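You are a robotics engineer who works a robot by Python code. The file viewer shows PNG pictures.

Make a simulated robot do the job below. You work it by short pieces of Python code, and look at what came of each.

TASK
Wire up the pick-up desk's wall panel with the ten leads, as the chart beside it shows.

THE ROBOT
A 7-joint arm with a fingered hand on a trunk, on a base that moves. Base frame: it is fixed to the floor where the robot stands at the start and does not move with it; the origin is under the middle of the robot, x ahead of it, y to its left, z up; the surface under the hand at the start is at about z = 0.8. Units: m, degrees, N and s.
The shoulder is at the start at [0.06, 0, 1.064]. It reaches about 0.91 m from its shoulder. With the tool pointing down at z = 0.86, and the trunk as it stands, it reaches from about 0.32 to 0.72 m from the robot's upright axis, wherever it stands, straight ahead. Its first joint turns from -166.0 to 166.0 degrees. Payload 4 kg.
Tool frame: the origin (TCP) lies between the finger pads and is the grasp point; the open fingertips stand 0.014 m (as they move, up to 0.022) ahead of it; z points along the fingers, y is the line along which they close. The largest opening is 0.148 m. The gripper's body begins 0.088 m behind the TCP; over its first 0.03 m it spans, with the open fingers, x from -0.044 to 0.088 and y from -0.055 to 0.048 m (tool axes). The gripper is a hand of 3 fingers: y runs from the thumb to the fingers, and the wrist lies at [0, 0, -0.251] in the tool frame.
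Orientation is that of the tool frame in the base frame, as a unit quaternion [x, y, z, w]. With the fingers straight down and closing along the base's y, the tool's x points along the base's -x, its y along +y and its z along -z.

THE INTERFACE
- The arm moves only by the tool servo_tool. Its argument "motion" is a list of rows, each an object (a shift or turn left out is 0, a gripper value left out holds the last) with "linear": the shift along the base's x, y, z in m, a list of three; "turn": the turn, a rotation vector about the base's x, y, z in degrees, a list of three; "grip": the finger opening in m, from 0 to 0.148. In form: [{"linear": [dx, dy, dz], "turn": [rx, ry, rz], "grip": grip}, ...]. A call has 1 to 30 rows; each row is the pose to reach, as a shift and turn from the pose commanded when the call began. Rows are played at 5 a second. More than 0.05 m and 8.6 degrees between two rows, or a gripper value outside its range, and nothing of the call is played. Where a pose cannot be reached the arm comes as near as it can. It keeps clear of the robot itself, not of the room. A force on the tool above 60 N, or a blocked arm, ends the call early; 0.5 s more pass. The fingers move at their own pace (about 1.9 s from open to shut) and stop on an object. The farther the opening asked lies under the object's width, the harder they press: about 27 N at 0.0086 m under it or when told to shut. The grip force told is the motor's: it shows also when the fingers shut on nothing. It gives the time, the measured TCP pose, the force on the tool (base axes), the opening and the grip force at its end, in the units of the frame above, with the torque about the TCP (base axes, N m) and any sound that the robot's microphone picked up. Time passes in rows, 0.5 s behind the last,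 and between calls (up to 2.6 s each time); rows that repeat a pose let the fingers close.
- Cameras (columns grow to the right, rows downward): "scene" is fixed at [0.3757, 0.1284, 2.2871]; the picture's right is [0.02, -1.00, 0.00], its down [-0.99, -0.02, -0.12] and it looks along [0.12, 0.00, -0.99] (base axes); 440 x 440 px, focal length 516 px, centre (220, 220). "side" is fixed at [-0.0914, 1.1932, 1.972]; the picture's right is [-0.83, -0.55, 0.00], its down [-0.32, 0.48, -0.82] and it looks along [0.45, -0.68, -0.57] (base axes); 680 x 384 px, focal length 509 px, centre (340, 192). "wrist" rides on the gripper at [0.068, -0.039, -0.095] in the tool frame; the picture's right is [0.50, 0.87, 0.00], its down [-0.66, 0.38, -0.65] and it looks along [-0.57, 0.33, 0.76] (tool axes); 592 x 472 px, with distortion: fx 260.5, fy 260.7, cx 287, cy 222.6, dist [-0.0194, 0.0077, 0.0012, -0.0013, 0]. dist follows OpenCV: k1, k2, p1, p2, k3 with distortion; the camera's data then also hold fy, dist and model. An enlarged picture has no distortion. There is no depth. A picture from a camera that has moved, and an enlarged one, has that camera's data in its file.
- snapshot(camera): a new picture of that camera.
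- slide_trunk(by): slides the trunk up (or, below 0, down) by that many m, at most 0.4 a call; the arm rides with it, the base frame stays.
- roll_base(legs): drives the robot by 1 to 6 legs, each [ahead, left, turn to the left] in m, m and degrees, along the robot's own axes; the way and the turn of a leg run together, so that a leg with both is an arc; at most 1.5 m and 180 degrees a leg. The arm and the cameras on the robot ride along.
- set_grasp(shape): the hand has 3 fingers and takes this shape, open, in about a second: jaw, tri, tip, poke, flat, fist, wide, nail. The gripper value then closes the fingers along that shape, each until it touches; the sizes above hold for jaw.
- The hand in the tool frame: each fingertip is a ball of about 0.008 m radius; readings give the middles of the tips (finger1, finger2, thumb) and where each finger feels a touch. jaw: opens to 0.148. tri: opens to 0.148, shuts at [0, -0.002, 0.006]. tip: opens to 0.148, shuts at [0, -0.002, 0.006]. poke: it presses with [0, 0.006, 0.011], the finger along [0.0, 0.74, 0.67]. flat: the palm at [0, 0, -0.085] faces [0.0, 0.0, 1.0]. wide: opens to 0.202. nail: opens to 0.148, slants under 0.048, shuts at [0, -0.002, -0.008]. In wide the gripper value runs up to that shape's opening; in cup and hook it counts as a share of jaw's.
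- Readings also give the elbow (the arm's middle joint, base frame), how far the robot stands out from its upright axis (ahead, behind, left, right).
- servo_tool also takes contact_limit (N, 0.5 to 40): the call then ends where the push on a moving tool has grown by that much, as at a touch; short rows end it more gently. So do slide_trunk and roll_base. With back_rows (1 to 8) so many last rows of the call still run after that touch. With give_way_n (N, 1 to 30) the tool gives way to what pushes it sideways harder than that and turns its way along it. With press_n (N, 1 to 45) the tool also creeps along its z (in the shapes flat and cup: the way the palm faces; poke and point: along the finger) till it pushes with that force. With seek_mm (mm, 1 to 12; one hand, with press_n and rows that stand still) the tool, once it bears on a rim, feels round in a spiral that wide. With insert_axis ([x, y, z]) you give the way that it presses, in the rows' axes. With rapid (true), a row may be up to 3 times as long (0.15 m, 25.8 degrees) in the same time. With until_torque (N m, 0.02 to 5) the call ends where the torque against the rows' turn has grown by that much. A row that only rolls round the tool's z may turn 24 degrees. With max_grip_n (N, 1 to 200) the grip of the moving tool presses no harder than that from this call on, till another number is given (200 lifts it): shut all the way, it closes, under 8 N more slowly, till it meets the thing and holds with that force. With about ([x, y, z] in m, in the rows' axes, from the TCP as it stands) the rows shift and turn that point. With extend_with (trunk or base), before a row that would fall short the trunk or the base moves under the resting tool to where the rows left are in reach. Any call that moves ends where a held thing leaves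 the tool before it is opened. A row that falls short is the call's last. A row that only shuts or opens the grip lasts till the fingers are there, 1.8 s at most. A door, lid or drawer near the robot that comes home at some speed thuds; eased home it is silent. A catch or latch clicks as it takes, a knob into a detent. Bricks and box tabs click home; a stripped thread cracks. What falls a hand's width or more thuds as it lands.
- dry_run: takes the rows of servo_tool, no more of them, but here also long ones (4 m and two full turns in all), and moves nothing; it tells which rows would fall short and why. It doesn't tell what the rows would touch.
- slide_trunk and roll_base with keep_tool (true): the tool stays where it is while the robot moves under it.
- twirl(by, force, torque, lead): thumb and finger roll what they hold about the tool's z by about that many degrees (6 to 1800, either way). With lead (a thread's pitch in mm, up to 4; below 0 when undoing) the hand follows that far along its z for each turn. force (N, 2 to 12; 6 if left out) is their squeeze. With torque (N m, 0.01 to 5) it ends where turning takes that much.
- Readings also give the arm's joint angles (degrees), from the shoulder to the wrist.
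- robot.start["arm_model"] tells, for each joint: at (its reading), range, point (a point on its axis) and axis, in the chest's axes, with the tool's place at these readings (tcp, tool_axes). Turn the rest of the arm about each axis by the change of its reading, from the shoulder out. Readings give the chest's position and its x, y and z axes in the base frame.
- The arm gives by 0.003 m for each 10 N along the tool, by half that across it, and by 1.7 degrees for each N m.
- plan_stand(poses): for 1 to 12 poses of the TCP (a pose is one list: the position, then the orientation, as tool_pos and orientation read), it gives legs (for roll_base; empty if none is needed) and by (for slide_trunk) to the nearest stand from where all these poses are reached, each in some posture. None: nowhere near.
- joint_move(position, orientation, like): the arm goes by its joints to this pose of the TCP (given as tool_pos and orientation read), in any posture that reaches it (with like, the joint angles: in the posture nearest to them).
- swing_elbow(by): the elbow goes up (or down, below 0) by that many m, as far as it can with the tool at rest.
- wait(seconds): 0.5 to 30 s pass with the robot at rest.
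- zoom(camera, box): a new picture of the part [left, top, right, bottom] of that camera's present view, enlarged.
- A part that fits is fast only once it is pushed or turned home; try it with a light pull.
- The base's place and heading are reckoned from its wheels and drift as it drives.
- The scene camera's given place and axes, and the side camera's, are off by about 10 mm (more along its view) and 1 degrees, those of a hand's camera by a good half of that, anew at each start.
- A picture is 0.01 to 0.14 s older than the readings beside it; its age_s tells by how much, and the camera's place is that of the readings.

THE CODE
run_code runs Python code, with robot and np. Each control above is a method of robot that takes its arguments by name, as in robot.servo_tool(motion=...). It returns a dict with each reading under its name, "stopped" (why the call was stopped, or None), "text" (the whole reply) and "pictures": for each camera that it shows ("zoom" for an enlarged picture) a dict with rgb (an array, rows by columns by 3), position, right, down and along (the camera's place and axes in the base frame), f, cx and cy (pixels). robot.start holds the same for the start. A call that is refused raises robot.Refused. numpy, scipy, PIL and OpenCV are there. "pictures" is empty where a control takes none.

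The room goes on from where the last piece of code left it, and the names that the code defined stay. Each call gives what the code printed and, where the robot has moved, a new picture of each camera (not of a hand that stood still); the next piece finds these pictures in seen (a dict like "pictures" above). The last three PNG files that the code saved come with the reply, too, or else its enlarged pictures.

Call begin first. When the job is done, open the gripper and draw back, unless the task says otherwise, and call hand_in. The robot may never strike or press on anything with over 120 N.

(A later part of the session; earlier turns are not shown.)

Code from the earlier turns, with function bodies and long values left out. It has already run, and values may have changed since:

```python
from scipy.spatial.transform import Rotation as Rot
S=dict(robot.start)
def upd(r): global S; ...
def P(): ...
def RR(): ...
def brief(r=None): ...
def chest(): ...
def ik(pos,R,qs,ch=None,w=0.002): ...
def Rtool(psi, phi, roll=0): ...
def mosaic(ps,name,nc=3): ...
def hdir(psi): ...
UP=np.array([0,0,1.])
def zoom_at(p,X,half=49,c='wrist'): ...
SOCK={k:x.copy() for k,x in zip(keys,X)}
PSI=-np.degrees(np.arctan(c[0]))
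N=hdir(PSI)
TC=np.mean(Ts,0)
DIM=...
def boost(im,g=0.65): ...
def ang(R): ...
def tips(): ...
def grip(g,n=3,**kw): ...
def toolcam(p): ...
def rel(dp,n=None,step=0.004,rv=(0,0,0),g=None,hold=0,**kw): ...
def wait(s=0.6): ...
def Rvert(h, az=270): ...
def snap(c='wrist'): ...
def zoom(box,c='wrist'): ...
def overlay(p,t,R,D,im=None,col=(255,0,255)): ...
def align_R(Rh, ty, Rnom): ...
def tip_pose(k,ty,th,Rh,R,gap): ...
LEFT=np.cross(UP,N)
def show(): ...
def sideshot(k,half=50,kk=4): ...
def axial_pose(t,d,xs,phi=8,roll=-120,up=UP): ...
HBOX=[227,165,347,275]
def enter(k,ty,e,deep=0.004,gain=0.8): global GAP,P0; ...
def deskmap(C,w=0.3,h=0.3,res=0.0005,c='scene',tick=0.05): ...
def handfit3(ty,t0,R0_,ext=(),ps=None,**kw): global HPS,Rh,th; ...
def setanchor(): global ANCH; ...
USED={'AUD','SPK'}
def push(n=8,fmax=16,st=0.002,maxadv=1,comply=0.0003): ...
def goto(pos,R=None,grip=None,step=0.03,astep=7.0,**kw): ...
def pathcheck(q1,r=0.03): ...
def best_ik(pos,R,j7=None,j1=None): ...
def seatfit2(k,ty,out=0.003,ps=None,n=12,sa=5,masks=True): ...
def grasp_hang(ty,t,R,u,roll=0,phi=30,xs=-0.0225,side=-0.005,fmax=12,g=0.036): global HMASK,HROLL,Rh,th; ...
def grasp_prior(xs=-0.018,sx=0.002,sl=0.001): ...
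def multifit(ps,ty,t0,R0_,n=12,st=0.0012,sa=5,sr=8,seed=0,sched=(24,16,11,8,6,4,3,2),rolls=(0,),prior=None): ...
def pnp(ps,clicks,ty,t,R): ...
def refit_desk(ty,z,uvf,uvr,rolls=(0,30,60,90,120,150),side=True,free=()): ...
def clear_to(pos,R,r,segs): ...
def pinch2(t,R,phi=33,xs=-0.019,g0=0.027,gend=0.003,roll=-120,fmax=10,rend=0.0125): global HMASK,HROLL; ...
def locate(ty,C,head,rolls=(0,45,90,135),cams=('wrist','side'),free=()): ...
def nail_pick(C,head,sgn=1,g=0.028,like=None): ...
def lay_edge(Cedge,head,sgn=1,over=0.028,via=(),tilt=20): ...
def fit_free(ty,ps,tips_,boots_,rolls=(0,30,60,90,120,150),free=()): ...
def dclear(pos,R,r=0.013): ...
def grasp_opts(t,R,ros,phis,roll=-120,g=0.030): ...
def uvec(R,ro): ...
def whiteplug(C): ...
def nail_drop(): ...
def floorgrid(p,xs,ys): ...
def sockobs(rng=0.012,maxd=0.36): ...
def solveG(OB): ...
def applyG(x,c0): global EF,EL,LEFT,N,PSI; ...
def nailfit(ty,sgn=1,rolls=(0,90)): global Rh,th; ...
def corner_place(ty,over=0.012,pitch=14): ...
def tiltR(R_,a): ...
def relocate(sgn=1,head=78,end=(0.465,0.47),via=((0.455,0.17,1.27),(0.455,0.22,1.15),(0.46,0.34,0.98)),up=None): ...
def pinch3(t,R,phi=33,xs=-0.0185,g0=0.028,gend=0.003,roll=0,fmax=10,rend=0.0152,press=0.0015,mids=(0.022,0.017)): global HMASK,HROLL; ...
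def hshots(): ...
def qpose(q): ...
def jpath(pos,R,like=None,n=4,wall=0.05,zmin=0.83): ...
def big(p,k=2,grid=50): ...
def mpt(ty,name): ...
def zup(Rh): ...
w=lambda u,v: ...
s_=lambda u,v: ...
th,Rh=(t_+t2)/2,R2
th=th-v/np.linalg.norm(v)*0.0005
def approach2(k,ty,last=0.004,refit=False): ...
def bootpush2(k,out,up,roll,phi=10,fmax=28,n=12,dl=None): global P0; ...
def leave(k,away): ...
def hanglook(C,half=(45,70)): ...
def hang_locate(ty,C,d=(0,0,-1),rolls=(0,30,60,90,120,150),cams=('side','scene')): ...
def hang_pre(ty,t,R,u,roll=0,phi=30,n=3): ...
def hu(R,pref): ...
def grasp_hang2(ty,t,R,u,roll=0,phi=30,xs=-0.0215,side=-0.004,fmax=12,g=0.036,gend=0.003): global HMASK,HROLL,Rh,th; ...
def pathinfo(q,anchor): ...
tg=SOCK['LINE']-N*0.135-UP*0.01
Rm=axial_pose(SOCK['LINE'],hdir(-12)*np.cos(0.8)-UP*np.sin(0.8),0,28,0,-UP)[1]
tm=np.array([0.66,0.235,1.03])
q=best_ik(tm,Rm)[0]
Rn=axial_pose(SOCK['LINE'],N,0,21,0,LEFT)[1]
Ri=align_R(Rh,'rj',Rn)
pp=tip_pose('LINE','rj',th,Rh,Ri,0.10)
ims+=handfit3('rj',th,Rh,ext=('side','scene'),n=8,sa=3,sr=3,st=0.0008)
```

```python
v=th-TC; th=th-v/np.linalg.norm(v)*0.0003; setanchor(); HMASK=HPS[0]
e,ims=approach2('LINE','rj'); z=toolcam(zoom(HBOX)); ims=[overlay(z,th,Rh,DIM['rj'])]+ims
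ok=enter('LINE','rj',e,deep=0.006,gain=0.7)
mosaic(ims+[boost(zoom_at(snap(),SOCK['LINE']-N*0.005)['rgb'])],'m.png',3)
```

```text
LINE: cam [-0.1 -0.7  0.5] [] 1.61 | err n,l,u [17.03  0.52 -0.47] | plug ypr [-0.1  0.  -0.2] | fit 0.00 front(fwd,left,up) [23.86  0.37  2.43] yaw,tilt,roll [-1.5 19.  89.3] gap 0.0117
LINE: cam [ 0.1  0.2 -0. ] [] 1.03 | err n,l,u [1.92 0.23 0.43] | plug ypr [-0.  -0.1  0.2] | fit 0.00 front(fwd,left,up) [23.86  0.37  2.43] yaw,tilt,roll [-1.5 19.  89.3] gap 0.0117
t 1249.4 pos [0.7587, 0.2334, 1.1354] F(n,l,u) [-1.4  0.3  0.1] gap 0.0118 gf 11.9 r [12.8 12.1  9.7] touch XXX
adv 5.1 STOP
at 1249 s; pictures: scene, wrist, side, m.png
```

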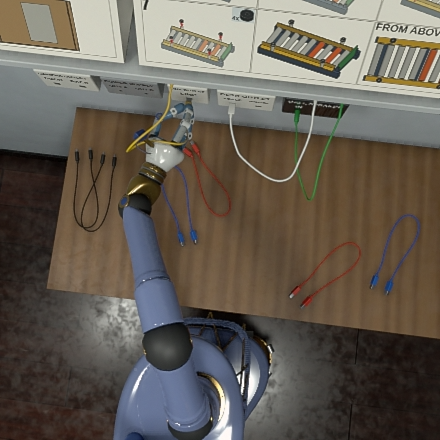

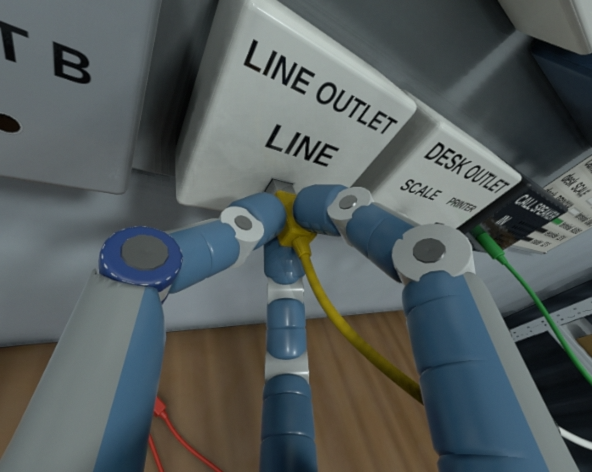

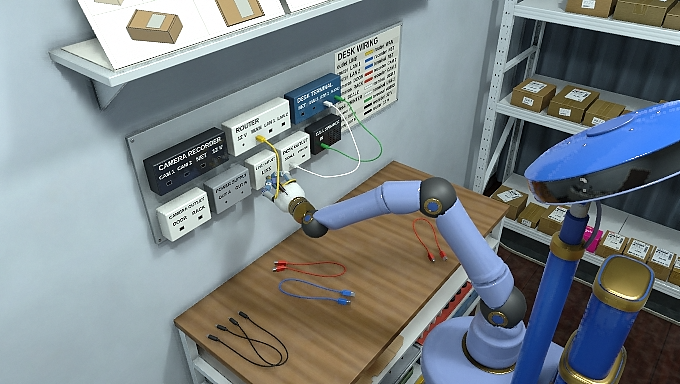

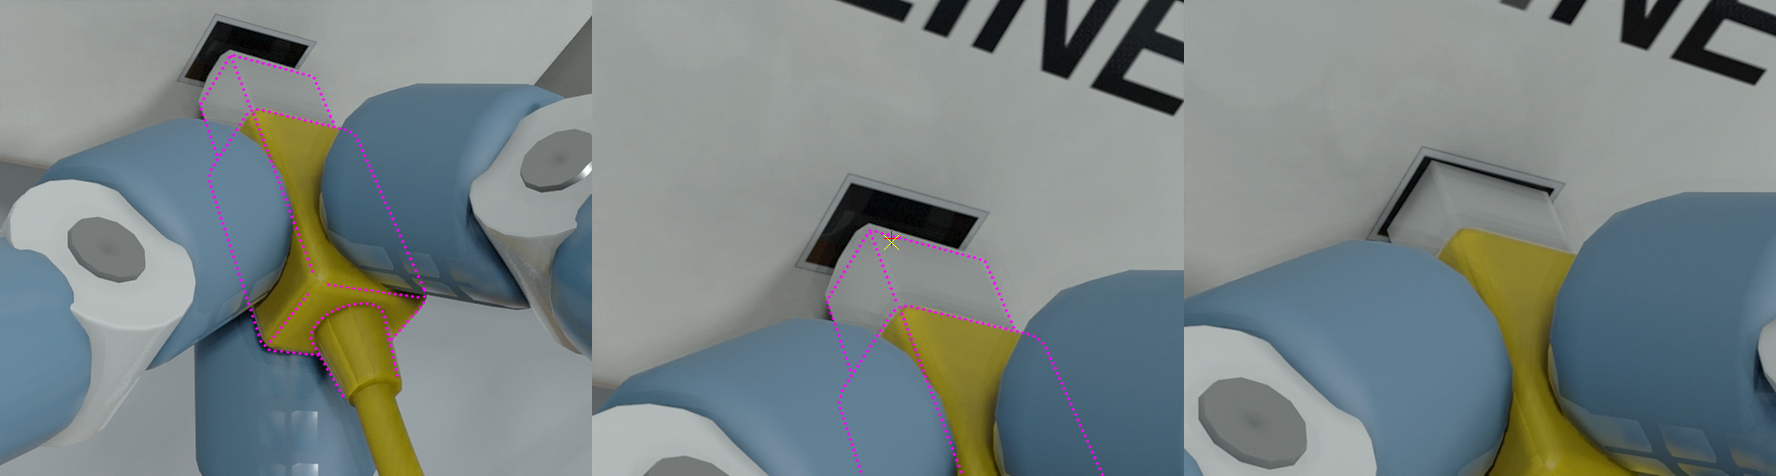

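```python
def seat(k,ty,up,roll,nl=None):
    nl=DIM[ty]['nl']; got=push(7,fmax=15,st=0.002,maxadv=nl+0.003); show()
    if got: return True
    rel(-N*0.005,step=0.001,hold=1); grip(0.036,4,max_grip_n=200)
    gp,gR=axial_pose(SOCK[k],N,-0.042,12,roll,up); goto(gp,gR,step=0.004,astep=3,contact_limit=4); wait(0.8)
    return False
got=seat('LINE','rj',LEFT,0)
if not got: t_,R_,ims=seatfit2('LINE','rj',0.003,n=6); mosaic(ims,'m.png',2)
else: mosaic([boost(zoom(HBOX)['rgb']),sideshot('LINE')],'m.png',2)
```

```text
adv 4.6 [-4.6  0.1 -0.4] gap 0.0118  
    adv 7.2 [-3.1  0.8 -0.1] gap 0.012  
    adv 8.3 [-5.8  0.1 -1.2] gap 0.0121  
    adv 9.2 [-7.7 -0.1  0.4] gap 0.0123  
    adv 11.3 [-10.6  -0.1  -0.6] gap 0.0127  
    adv 10.9 [-11.8   0.5  -0.9] gap 0.0128  
    adv 14.0 [-8.6  1.   0. ] gap 0.0128 SNAP 
t 1257.8 pos [0.7678, 0.2339, 1.1348] F(n,l,u) [-8.6  1.   0. ] gap 0.0128 gf 11.7 r [12.5 12.1  9.3] touch XXX
  ! heard: snap
at 1258 s; pictures: scene, wrist, side, m.png
```

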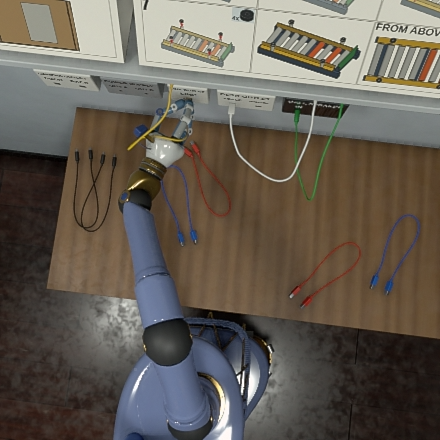

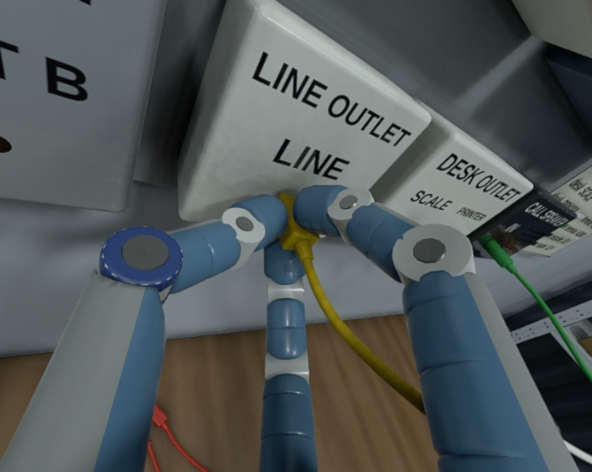

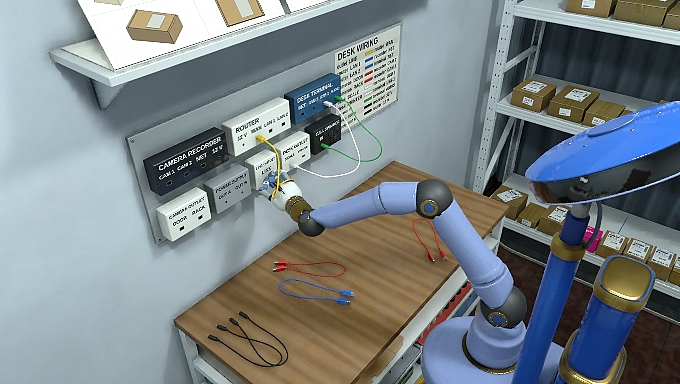

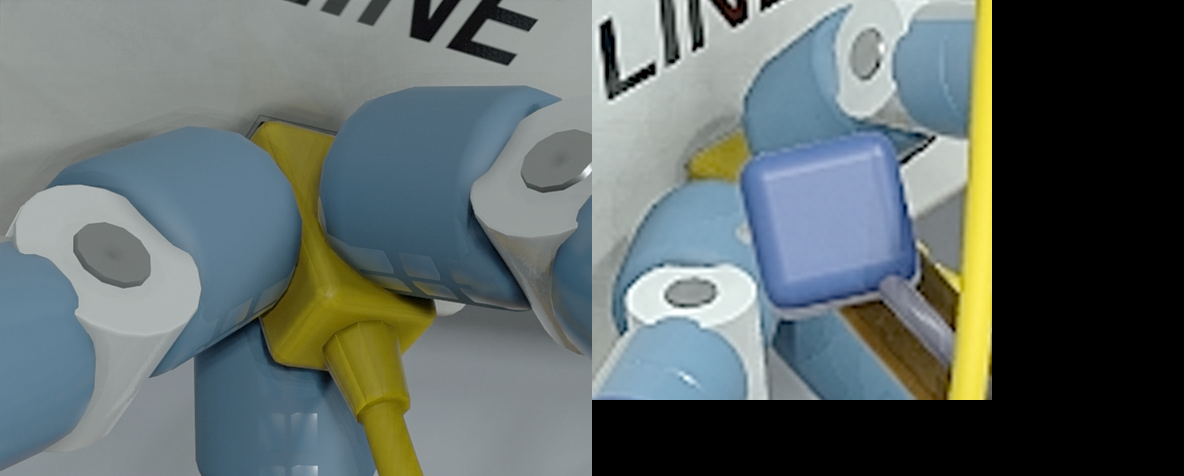

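```python
push(3,fmax=13,st=0.0012,maxadv=0.019)
def leave_down(k,roll=0):
    rel(-N*0.005,step=0.0015,hold=1); grip(0.04,4,max_grip_n=200); USED.add(k)
    gp,gR=axial_pose(SOCK[k],N,-0.04,18,roll,-UP); goto(gp,gR,step=0.004,astep=5,grip=0.05,contact_limit=4)
    rel(-N*0.02-UP*0.05,step=0.008,contact_limit=4); rel(-N*0.06-UP*0.04,step=0.012,contact_limit=5); wait(1); show(); brief()
leave_down('LINE')
t_,R_,ims=seatfit2('LINE','rj',0.0,n=4); mosaic(ims+[sideshot('WAN')],'m.png',3)
```

```text
adv 16.4 [-9.4  0.9  0.7] gap 0.0128  
    adv 16.8 [-12.2   0.3  -0.5] gap 0.0128  
    adv 16.5 [-13.1  -0.1   0. ] gap 0.0128  
STOPPED stopped in row 4: the force on the tool changed by as much a
t 1272.2 pos [0.6854, 0.2417, 1.0467] F(n,l,u) [ 0.7 -0.1  0.4] gap 0.0503 gf 0.0 r [33.  32.2 32.2] touch ---
t 1272.2 pos [0.6854, 0.2417, 1.0467] F [0.6, 0.0, 0.1] T [0.01, 0.06, 0.05] gap 0.0503 gf 0.0 stop None J [-13.6, 31.0, 10.7, 112.2, 46.3, -68.2, 50.6]
cam [ 0.6  0.2 -1.3] ['PRINTER'] 0.13
LINE: out -0.2 mm, ypr [-1.3  1.7  0.8], score 0.49 [array([0.5, 0. ]), array([-0.1,  0. ])]
LINE: out -0.2 mm, ypr [-0.7  1.6  0.2], score 0.47 [array([ 0.1, -0.2]), array([-0.,  0.])]
at 1272 s; pictures: scene, wrist, side, m.png
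```

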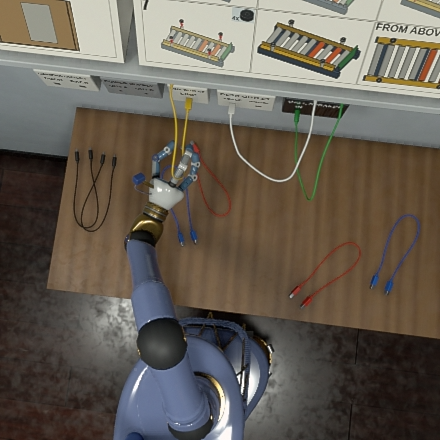

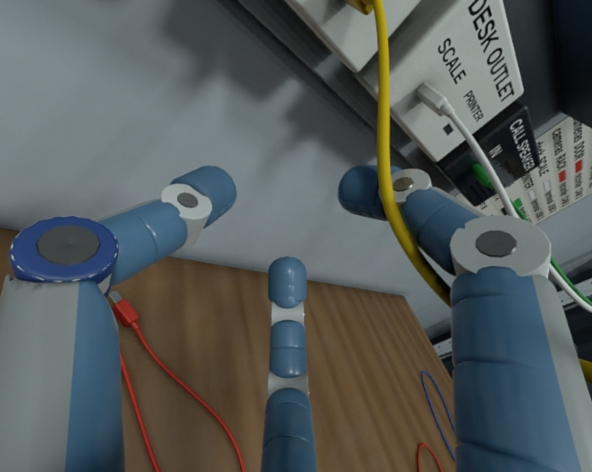

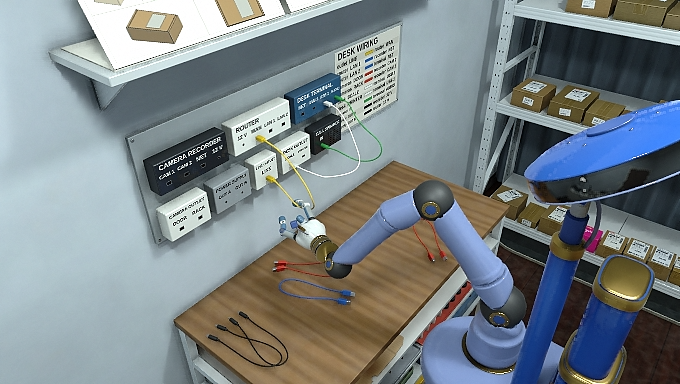

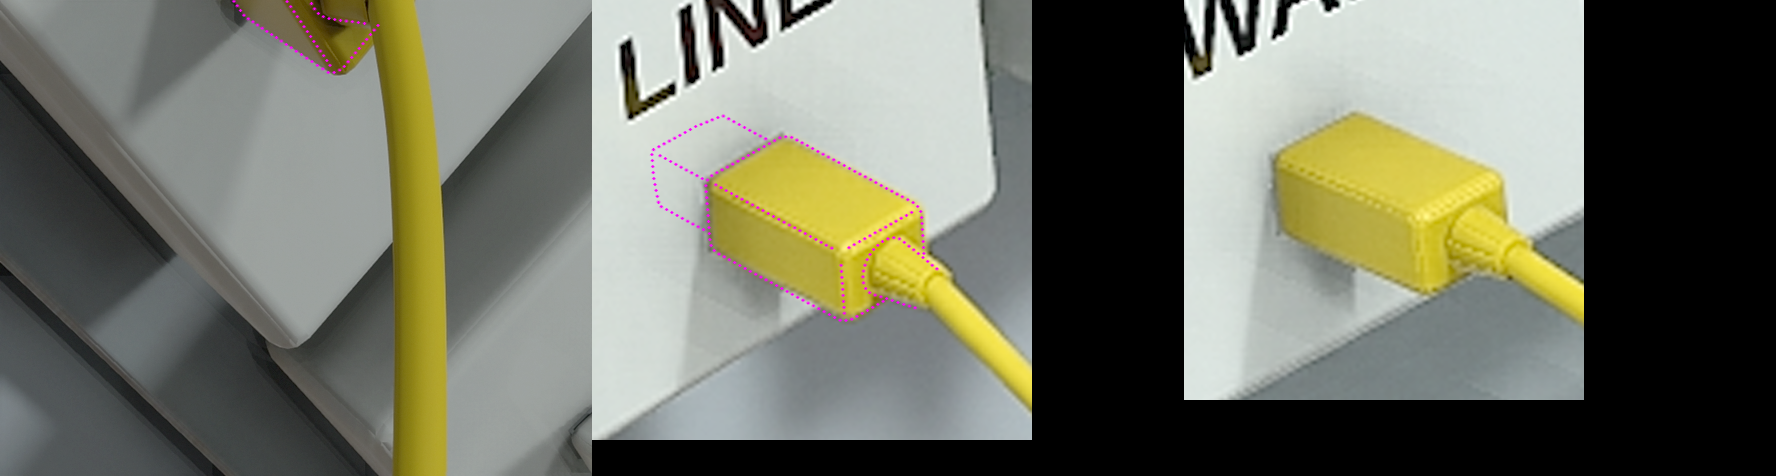

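```python
rel(UP*0.09,step=0.008,contact_limit=3); grip(0.11,4); show(); im=boost(snap()['rgb'])
rel(-N*0.10+UP*0.01,step=0.008,contact_limit=2.5); wait(1); show(); brief()
mosaic([im],'m.png',1)
```

```text
t 1278.1 pos [0.6869, 0.2438, 1.1339] F(n,l,u) [-0.   0.1  0.1] gap 0.1095 gf 0.1 r [62.5 62.1 63.3] touch ---
t 1281.5 pos [0.6491, 0.2487, 1.139] F(n,l,u) [1.1 0.1 0.3] gap 0.1101 gf 0.1 r [63.6 62.1 63.3] touch ---
t 1281.5 pos [0.6491, 0.2487, 1.139] F [1.4, -0.4, 0.4] T [-0.05, 0.03, 0.01] gap 0.1101 gf 0.1 stop None J [-14.1, 16.0, 12.1, 115.5, 54.2, -61.2, 40.6]
at 1282 s; pictures: scene, wrist, side, m.png
```

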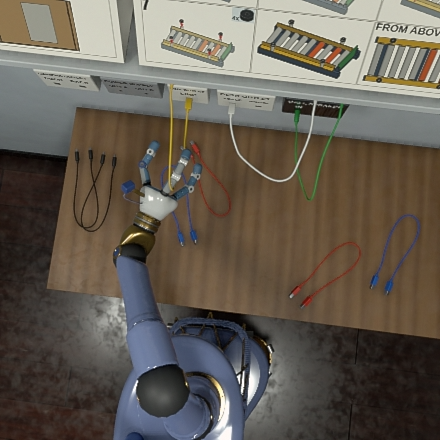

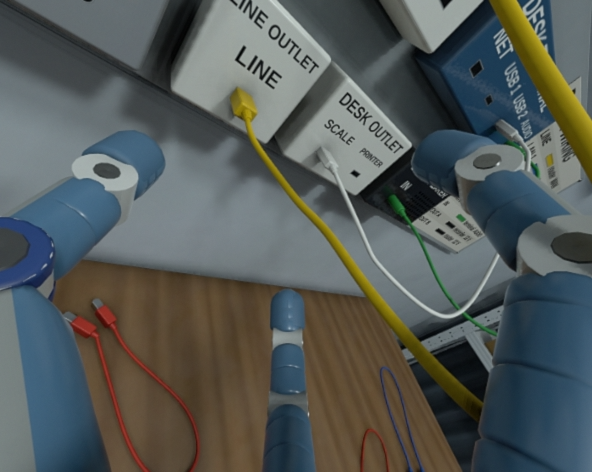

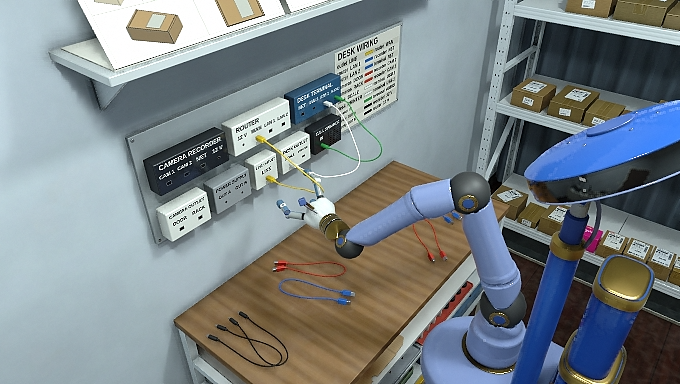

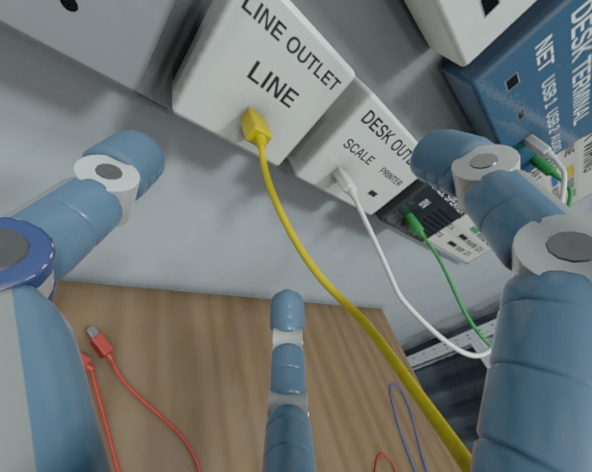

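```python
rel(N*0.025,step=0.006); grip(0.04,4); show()
palm=P()+RR().apply([0,0,-0.09]); A=Rot.from_rotvec([0,0,np.radians(38)]); Rt_=A*RR(); goto(palm+A.apply(P()-palm)+LEFT*0.02-UP*0.01,Rt_,step=0.008,astep=4,contact_limit=2.5); wait(0.5); show()
mosaic([boost(zoom_at(snap('scene'),P()-N*0.05,50,'scene')['rgb']),boost(zoom_at(snap('side'),P()-N*0.03,70,'side')['rgb'])],'m.png',2); brief()
```

```text
t 1285.3 pos [0.6734, 0.2457, 1.1386] F(n,l,u) [-0.1 -0.1 -0. ] gap 0.0396 gf 0.1 r [26.7 28.1 27.3] touch ---
t 1289.5 pos [0.6828, 0.3229, 1.1296] F(n,l,u) [ 0.3 -0.1  0.2] gap 0.0397 gf 0.0 r [26.7 28.1 27.3] touch ---
t 1289.5 pos [0.6828, 0.3229, 1.1296] F [-0.4, -0.5, -0.2] T [0.03, 0.0, 0.0] gap 0.0397 gf 0.0 stop None J [2.2, 16.7, 15.8, 117.1, -7.6, -44.7, 81.8]
at 1289 s; pictures: scene, wrist, side, m.png
```

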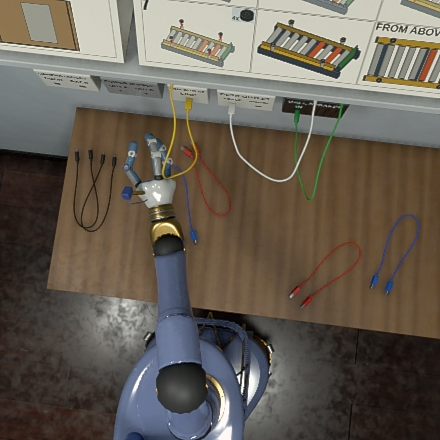

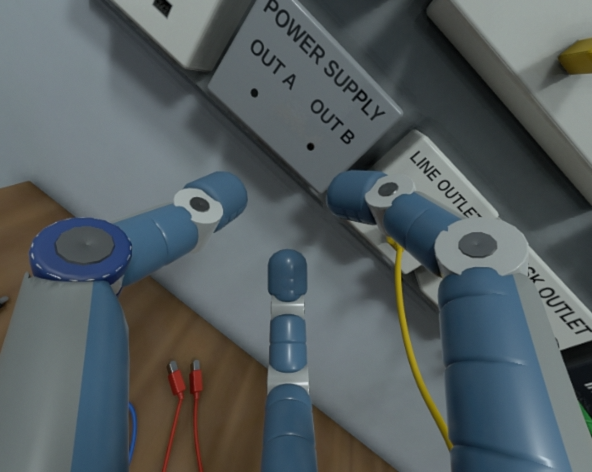

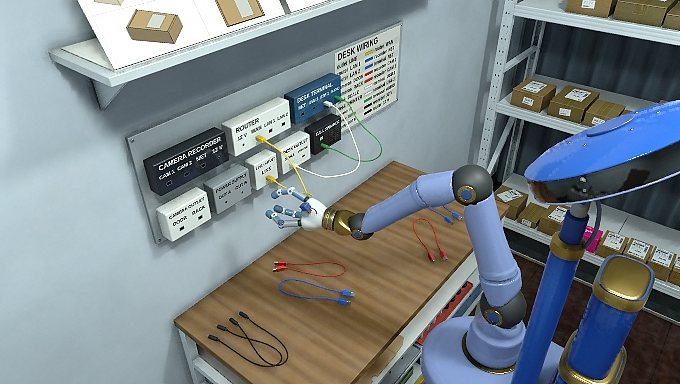

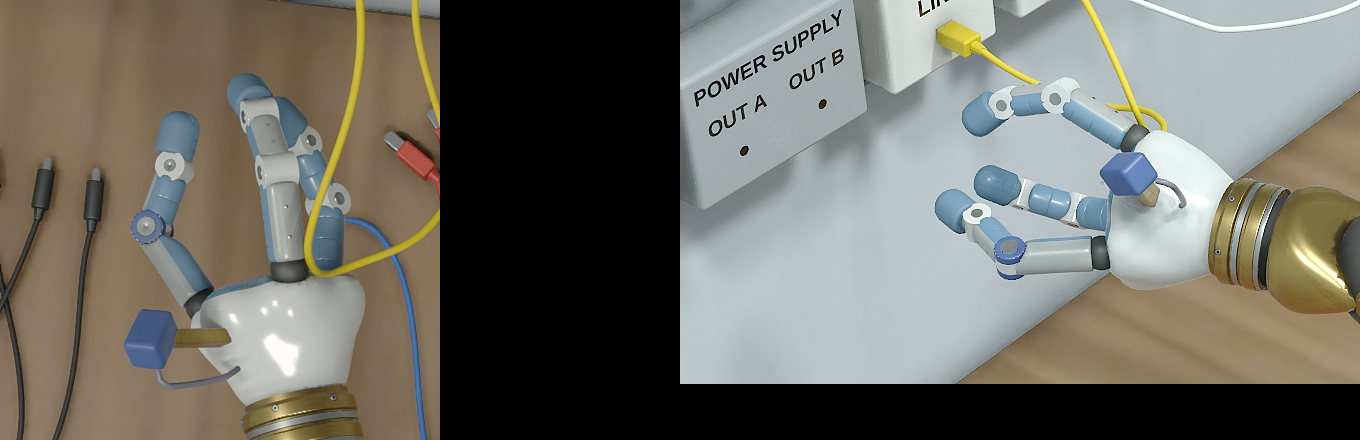

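```python
rel(LEFT*0.07-UP*0.02,step=0.01,contact_limit=3); rel(-N*0.12,step=0.015); brief()
upd(robot.slide_trunk(by=0.08)); print(chest()[0])
goto(np.array([0.56,0.22,1.0]),Rtool(-5,30,-60),step=0.02); brief()
mosaic([deskmap(np.array([0.60,0.44,0.807]),0.42,0.48,res=0.0006)],'m.png',1)
```

```text
t 1294.9 pos [0.5736, 0.4075, 1.1081] F [-0.3, 0.4, 0.3] T [0.05, -0.04, -0.01] gap 0.0397 gf 0.1 stop None J [-10.5, 7.1, 20.4, 135.2, 15.2, -55.1, 69.0]
[-0.009   0.2373  1.0847]
  near joint limit [  6.4  14.7  15.1 139.8  14.3 -35.3 108.7]
t 1299.7 pos [0.5595, 0.2204, 1.0014] F [-0.6, -0.8, 0.6] T [-0.02, 0.02, 0.0] gap 0.0397 gf 0.0 stop None J [6.4, 14.7, 15.1, 139.8, 14.3, -35.3, 108.7]
at 1300 s; pictures: scene, wrist, side, m.png
```

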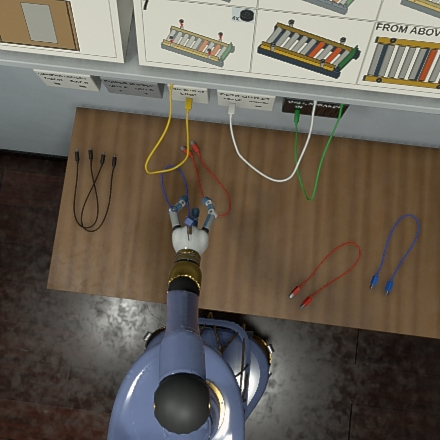

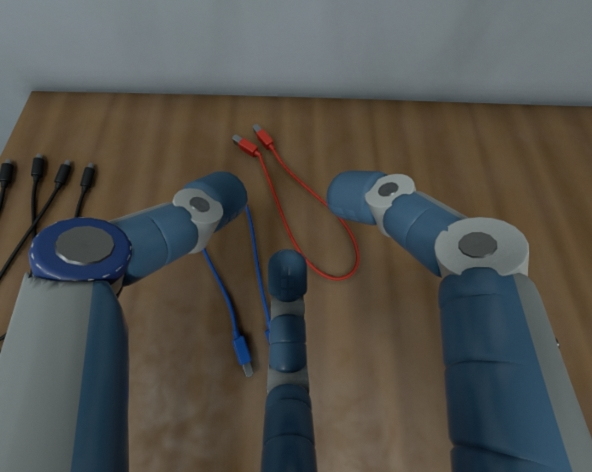

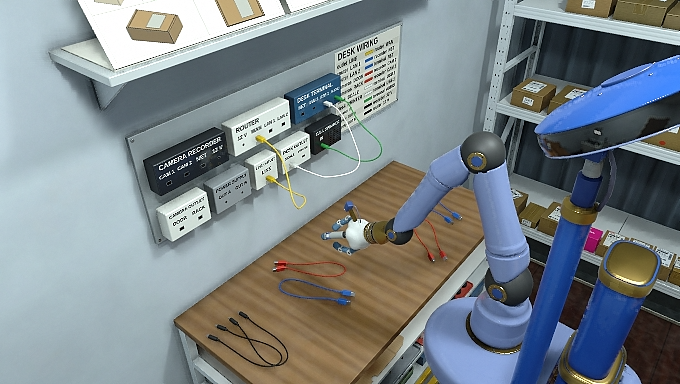

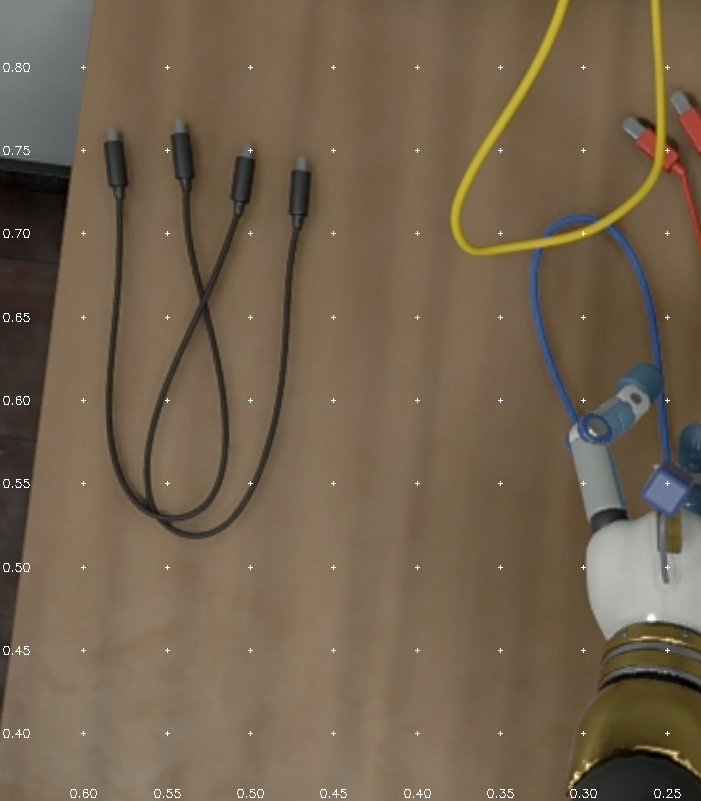

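```python
def drag(path,psi,phi=68,z=0.8115,f=2.5):
    Rs_=Rtool(psi,phi,-60); off=Rs_.apply([-0.071,0.041,0.006])
    pts=[np.array([p[0],p[1],z])-off for p in path]
    grip(0.148,3,max_grip_n=200); jpath(pts[0]+UP*0.07,Rs_,n=2); goto(pts[0]+UP*0.015,Rs_,step=0.012); wait(0.6)
    tipw=P()+RR().apply(tips()[1]); c=pts[0]+off-tipw; c[2]=0; pts=[p+c for p in pts]
    goto(pts[0]+UP*0.012,Rs_); wait(0.5); im=boost(zoom_at(snap(),np.r_[path[0],0.803],60)['rgb'])
    goto(pts[0]-UP*0.004,Rs_,step=0.002,contact_limit=2); show()
    for a,b in zip(pts[:-1],pts[1:]): rel(b-a,step=0.006,press_n=f,insert_axis=[0,0,-1]); show()
    rel(UP*0.06,step=0.012); return im
im=drag([(0.672,0.4755),(0.60,0.455),(0.53,0.41)],0)
goto(P()+[0,-0.16,0.03],None,grip=0.05)
mosaic([im,deskmap(np.array([0.60,0.48,0.807]),0.34,0.42,res=0.0007)],'m.png',2)
```

```text
Traceback (most recent call last):
  File "code195", line 10, in <module>
    im=drag([(0.672,0.4755),(0.60,0.455),(0.53,0.41)],0)
  File "code195", line 4, in drag
    grip(0.148,3,max_grip_n=200); jpath(pts[0]+UP*0.07,Rs_,n=2); goto(pts[0]+UP*0.015,Rs_,step=0.012); wait(0.6)
                                  ~~~~~^^^^^^^^^^^^^^^^^^^^^^^^
  File "code170", line 3, in jpath
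    if e>0.003 or a>1 or mw<wall or mz<zmin: raise RuntimeError('joint path not ok %s %.3f %.1f wall %.3f z %.3f'%(q.round(0),e,a,mw,mz))
                                             ^^^^^^^^^^^^^^^^^^^^^^^^^^^^^^^^^^^^^^^^^^^^^^^^^^^^^^^^^^^^^^^^^^^^^^^^^^^^^^^^^^^^^^^^^^^^
RuntimeError: joint path not ok [-31.  68. -10.  34.   1.  58. 142.] 0.000 0.0 wall 0.007 z 0.892
at 1302 s; pictures: scene, wrist, side
```

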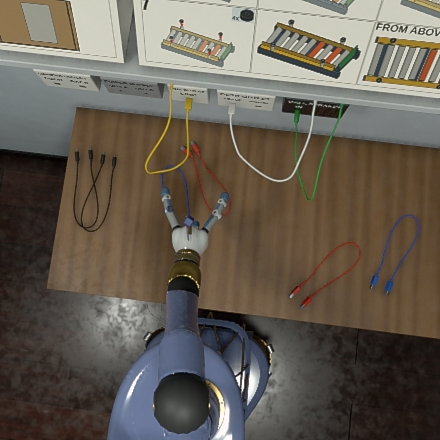

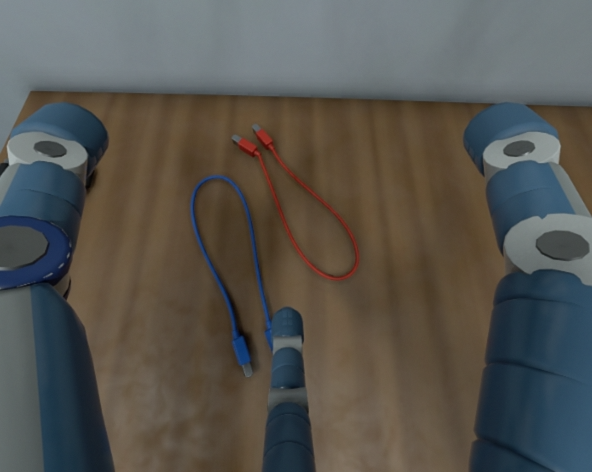

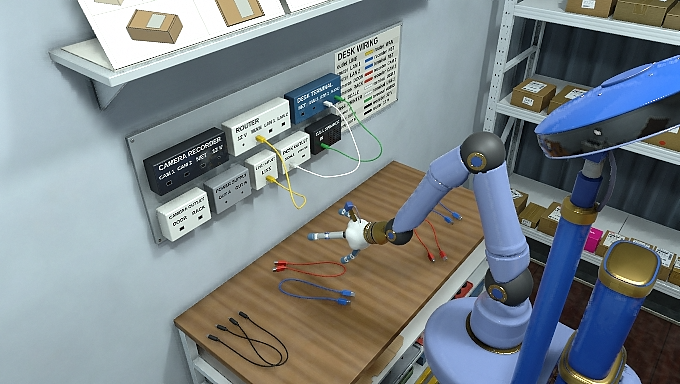

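```python
def drag(path,psi,phi=52,z=0.8115,f=2.5):
    Rs_=Rtool(psi,phi,-60); off=Rs_.apply([-0.071,0.041,0.006])
    pts=[np.array([p[0],p[1],z])-off for p in path]
    grip(0.06,2,max_grip_n=200); jpath(pts[0]+UP*0.07-N*0.13,Rs_,n=2); goto(pts[0]+UP*0.05,Rs_,step=0.015,grip=0.148); grip(0.148,2); goto(pts[0]+UP*0.015,Rs_,step=0.012); wait(0.6)
    tipw=P()+RR().apply(tips()[1]); c=pts[0]+off-tipw; c[2]=0; pts=[p+c for p in pts]
    goto(pts[0]+UP*0.012,Rs_); wait(0.5); im=boost(zoom_at(snap(),np.r_[path[0],0.803],60)['rgb'])
    goto(pts[0]-UP*0.004,Rs_,step=0.002,contact_limit=2); show()
    for a,b in zip(pts[:-1],pts[1:]): rel(b-a,step=0.006,press_n=f,insert_axis=[0,0,-1]); show()
    rel(UP*0.06,step=0.012); return im
im=drag([(0.672,0.4755),(0.60,0.455),(0.53,0.41)],10)
goto(P()+[-0.04,-0.16,0.0],None,grip=0.05)
mosaic([im,deskmap(np.array([0.60,0.48,0.807]),0.34,0.42,res=0.0007)],'m.png',2)
```

```text
jpath [-66.3, 40.6, -39.2, 101.9, 44.2, 11.6, 105.9] 0.171 0.891
STOPPED stopped in row 9: the force on the tool changed by as much a
t 1314.8 pos [0.7318, 0.4883, 0.8658] F(n,l,u) [-0.4  0.5  1.3] gap 0.1472 gf 0.1 r [82.1 81.1 82.1] touch ---
  stopped: stopped in row 9: the force on the tool changed by as much as was aske
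t 1317.9 pos [0.6604, 0.468, 0.8673] F(n,l,u) [ 0.7 -0.3  2.6] gap 0.1475 gf 0.1 r [82.1 83.6 82.1] touch ---
t 1321.2 pos [0.591, 0.4238, 0.8674] F(n,l,u) [1.  0.7 2.6] gap 0.148 gf 0.0 r [82.1 81.9 82.1] touch ---
at 1324 s; pictures: scene, wrist, side, m.png
```

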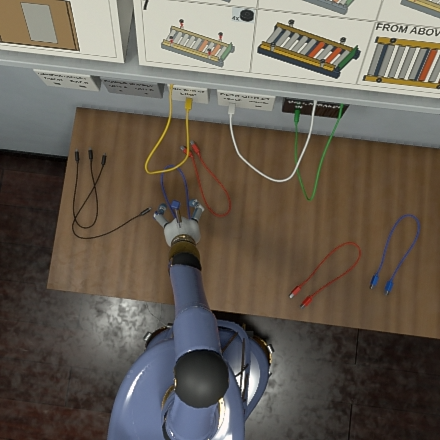

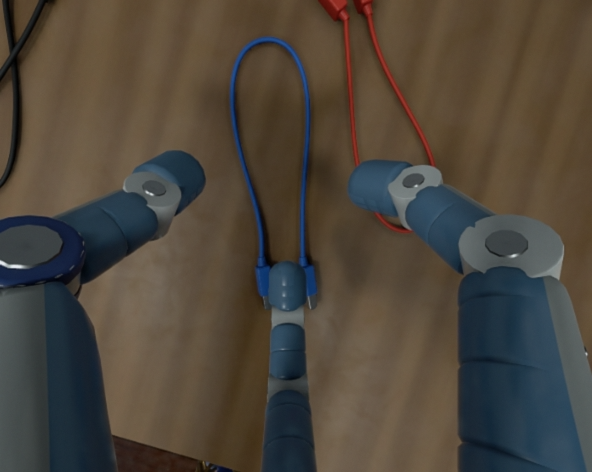

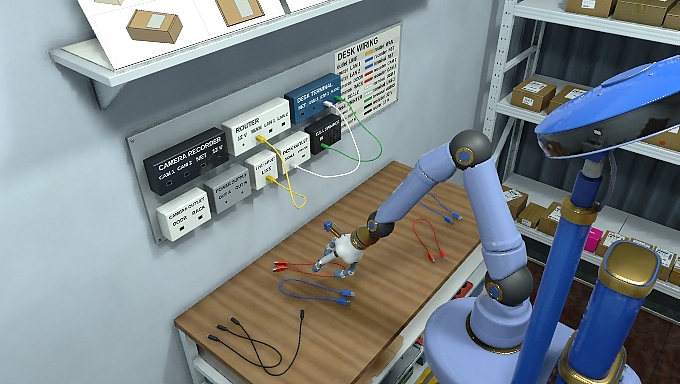

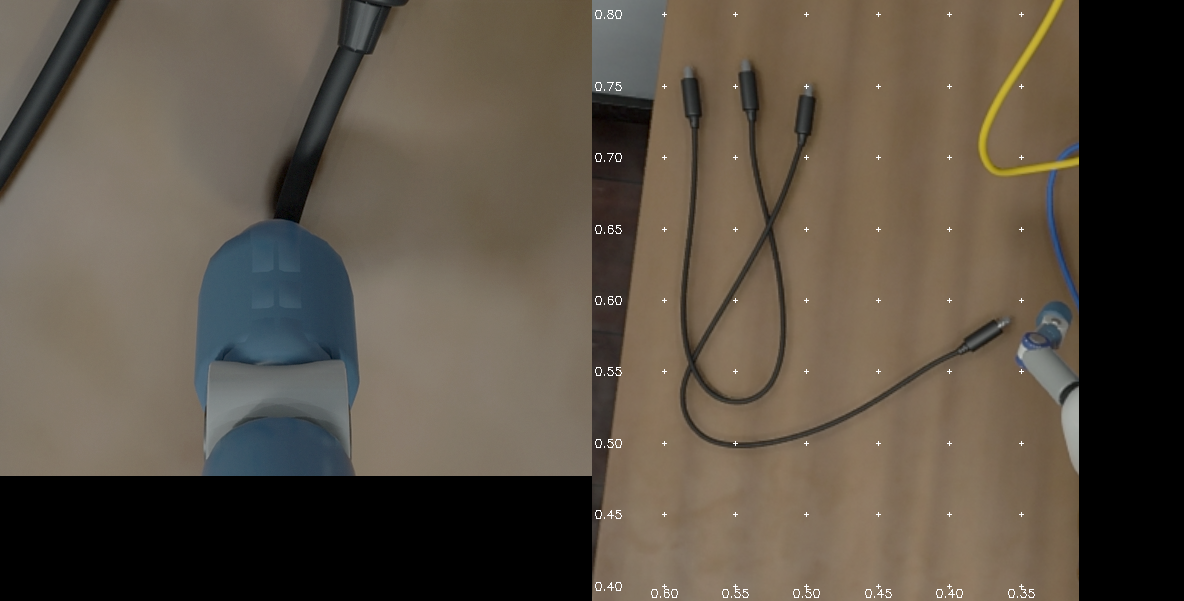

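```python
t,R,ims,ps=locate('dc',np.array([0.576,0.376]),-55,cams=('scene','side'))
C=t-R[:,0]*0.013; print(best_ik(np.r_[C[:2],0.9],Rvert(ang(R)[0]+90,270)))
goto(np.array([0.50,0.30,0.95]),None)
ims+=nail_pick(C,ang(R)[0],1,g=0.026)
mosaic(ims,'m.png',4)
```

```text
located [0.582  0.3655 0.8058] [-56.7  -0.1 -63.1] [(0.52, -63), (0.48, -50), (0.31, -74)] {}
(array([ -39.6233,   46.6355,  -29.0792,   81.5266, -155.4117,  -58.1654,  -33.9849]), np.float64(7.672390842479268e-06), np.float64(0.006019512003472841))
jmove [-39.5, 46.4, -28.8, 81.9, -155.8, -58.1, -34.0] (0.129, 0.88) 
t 1335.6 pos [0.5719, 0.3749, 0.8004] F(n,l,u) [-0.4 -0.2  0.2] gap 0.0262 gf 0.1 r [20.5 19.6 20.7] touch --X
t 1337.6 pos [0.5713, 0.3742, 0.799] F(n,l,u) [0.8 0.1 2.9] gap 0.0171 gf 4.4 r [14.9 13.2 16.3] touch XXX
t 1339.3 pos [0.5725, 0.3737, 0.8204] F(n,l,u) [ 0.5  0.2 -0.6] gap 0.0165 gf 3.6 r [15.3 14.  16.2] touch XXX
at 1339 s; pictures: scene, wrist, side
```

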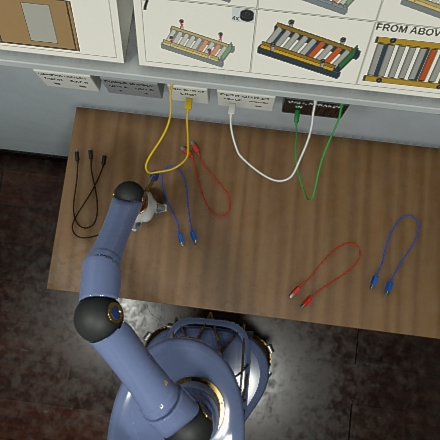

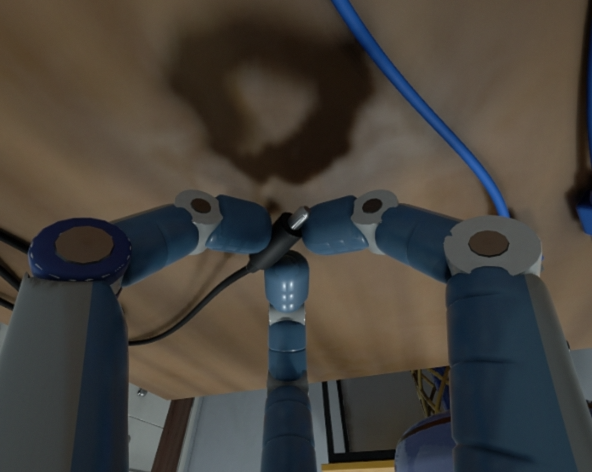

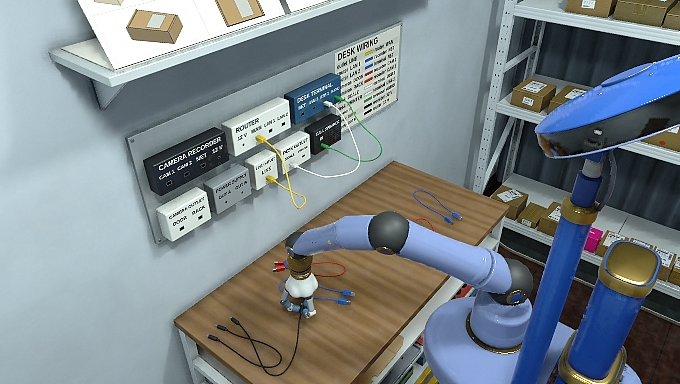

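```python
_best_ik=best_ik
def best_ik(pos,R,j7=None,j1=None):
    c,A=chest(); v=A.T@(np.array(pos)-R.apply([0,0,0.25])-c)-[0.06,0,0]; h=-np.degrees(np.arctan2(v[1],v[0])); best=None
    for q5 in (0,60,-60):
      for q6 in (30,-30):
        for q7 in ((-100,0,100) if j7 is None else (j7,)):
            q,e,a=ik(pos,R,[h,25,0,90,q5,q6,q7])
            cost=e*1e4+a*10+abs(q[2])*0.6+abs(q[4])*0.5+max(0,abs(q[4])-110)*3+max(0,abs(q[6])-110)*0.7+max(0,abs(q[6])-155)*8+abs(q[0]-h)*0.3
            if best is None or cost<best[0]: best=(cost,q,e,a)
    return best[1:]
Rv=RR(); nail_drop()
tg=np.array([0.44,0.38,0.98]); goto(tg,None,step=0.02); brief()
Rv2=Rvert(60,270); q=best_ik(tg,Rv2)[0]; print(q,pathcheck(q),pathinfo(q,tg))
jpath(tg,Rv2,n=4)
t,R,ims,ps=locate('dc',C,-57,cams=('scene','side')); mosaic(ims,'m.png',2)
```

```text
t 1351.4 pos [0.4399, 0.3797, 0.9791] F [-0.3, 0.4, 0.3] T [-0.02, 0.02, 0.01] gap 0.06 gf 0.0 stop None J [-74.5, 28.9, -60.7, 109.6, -149.9, -58.9, -38.7]
[-32.4053  17.5393  -6.5214 109.1389   2.4455  53.4368 138.8644] (0.134, 0.959) ([0.001, 0.114, 0.191, 0.219, 0.193, 0.117, 0.0], [[0.44, 0.38, 0.98], [0.53, 0.45, 0.99], [0.6, 0.46, 1.04], [0.64, 0.41, 1.06], [0.62, 0.35, 1.04], [0.55, 0.33, 1.0], [0.44, 0.38, 0.98]])
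jpath [-33.8, 17.6, -8.3, 109.3, 3.2, 53.3, 138.3] 0.134 0.959
located [0.5806 0.3667 0.8058] [-61.7   0.  -12.1] [(0.53, -12), (0.51, -79), (0.51, -56)] {}
at 1357 s; pictures: scene, wrist, side, m.png
```

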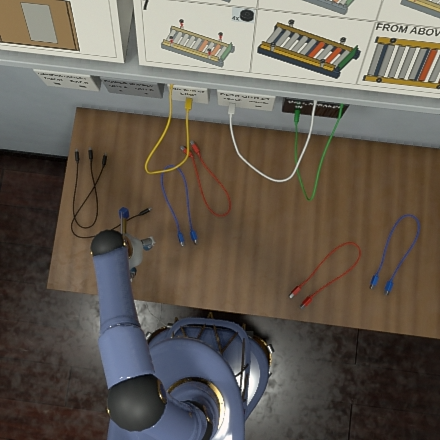

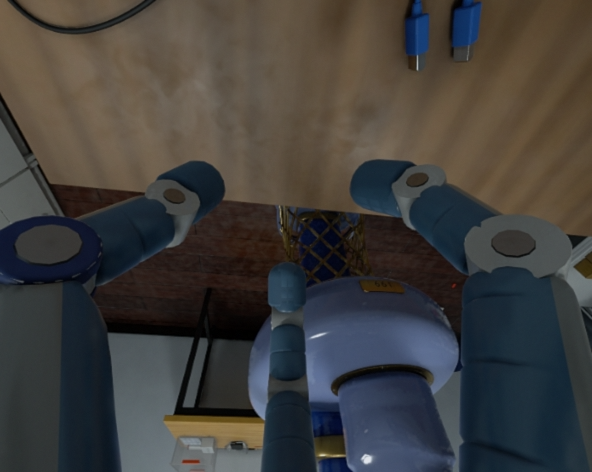

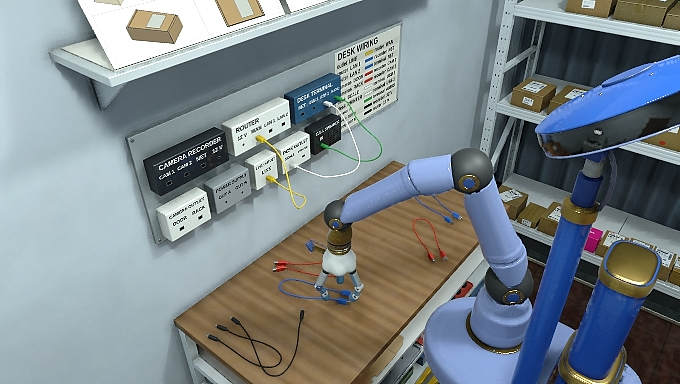

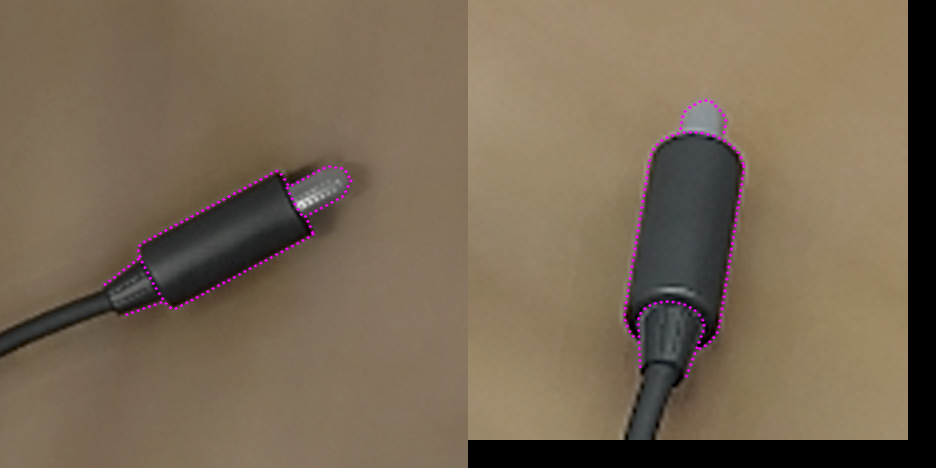

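```python
C=t-R[:,0]*0.013; hd=ang(R)[0]+3; Rv=Rvert(hd+90,270)
goto(np.array([0.52,0.38,0.92]),Rv,step=0.02); brief()
ims=nail_pick(C,hd,1,g=0.026)
goto(np.array([0.55,0.44,0.98]),Rvert(hd+90+50,270),step=0.012); goto(np.array([0.53,0.45,1.12]),tiltR(Rvert(hd+90+90,270),8),step=0.012)
upd(robot.slide_trunk(by=0.055))
Rs=Rvert(PSI+180,270); goto(np.array([0.51,0.46,1.275]),tiltR(Rs,15),step=0.012); wait(1.5); show(); brief()
mosaic(ims,'m.png',4)
```

```text
t 1358.7 pos [0.5215, 0.3802, 0.9185] F [0.5, 0.0, -0.7] T [0.0, 0.02, 0.03] gap 0.0604 gf 0.1 stop None J [-32.3, 34.4, -11.8, 94.7, 8.3, 51.7, 160.2]
t 1365.9 pos [0.5719, 0.3753, 0.8005] F(n,l,u) [ 0.6 -0.3  0. ] gap 0.0266 gf 0.1 r [20.3 21.4 22.2] touch ---
t 1368.5 pos [0.5719, 0.3751, 0.7988] F(n,l,u) [-0.3 -0.4  2.8] gap 0.0139 gf 4.8 r [11.5 11.7 17.1] touch XXX
t 1370.1 pos [0.5709, 0.3767, 0.8222] F(n,l,u) [0.3 0.5 0.1] gap 0.0135 gf 4.8 r [11.9 11.4 17.1] touch XXX
t 1381.3 pos [0.5085, 0.4596, 1.2768] F(n,l,u) [-0.  -0.  -0.1] gap 0.0134 gf 3.6 r [12.6 12.8 17.1] touch XXX
t 1381.3 pos [0.5085, 0.4596, 1.2768] F [-1.0, 0.1, -0.3] T [0.02, 0.03, -0.02] gap 0.0134 gf 3.6 stop None J [-27.0, 19.4, 15.0, 64.4, -15.0, 85.7, 41.6]
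at 1381 s; pictures: scene, wrist, side
```

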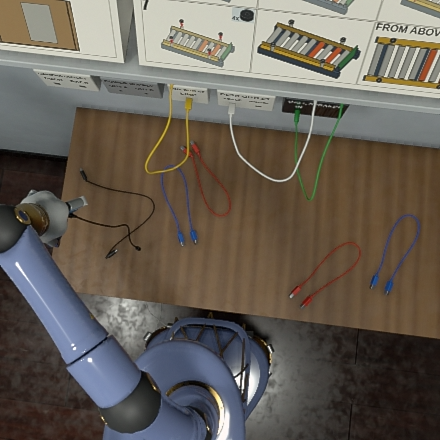

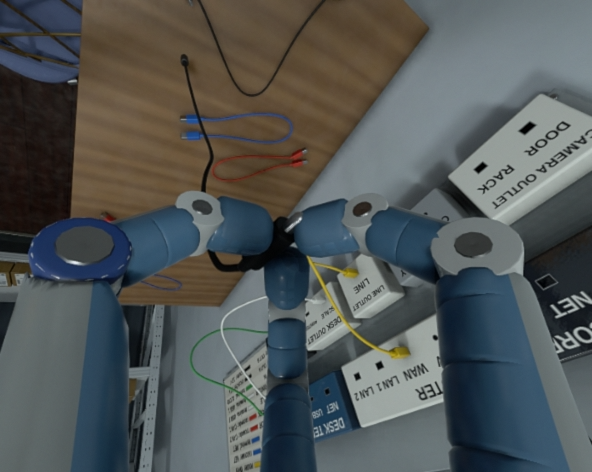

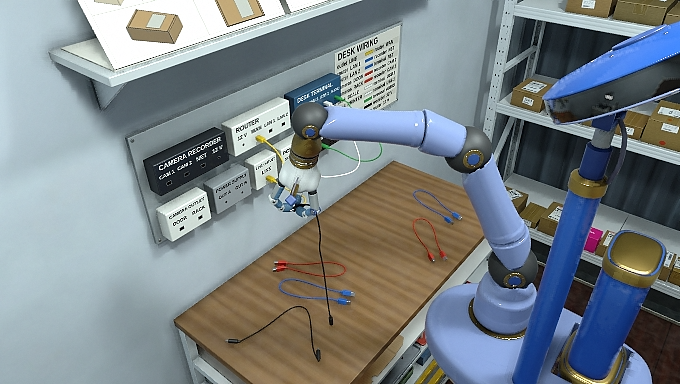

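```python
goto(np.array([0.43,0.16,1.275]),tiltR(Rs,15),step=0.012); wait(1.5); brief()
mosaic([deskmap(np.array([0.54,0.42,0.807]),0.54,0.50,res=0.0006)],'m.png',1)
```

```text
t 1391.1 pos [0.4308, 0.1622, 1.2736] F [0.2, -0.2, 0.1] T [-0.01, -0.02, 0.01] gap 0.0136 gf 3.5 stop None J [-1.3, -6.4, -5.8, 95.9, 0.6, 75.7, -3.4]
at 1391 s; pictures: scene, wrist, side, m.png
```

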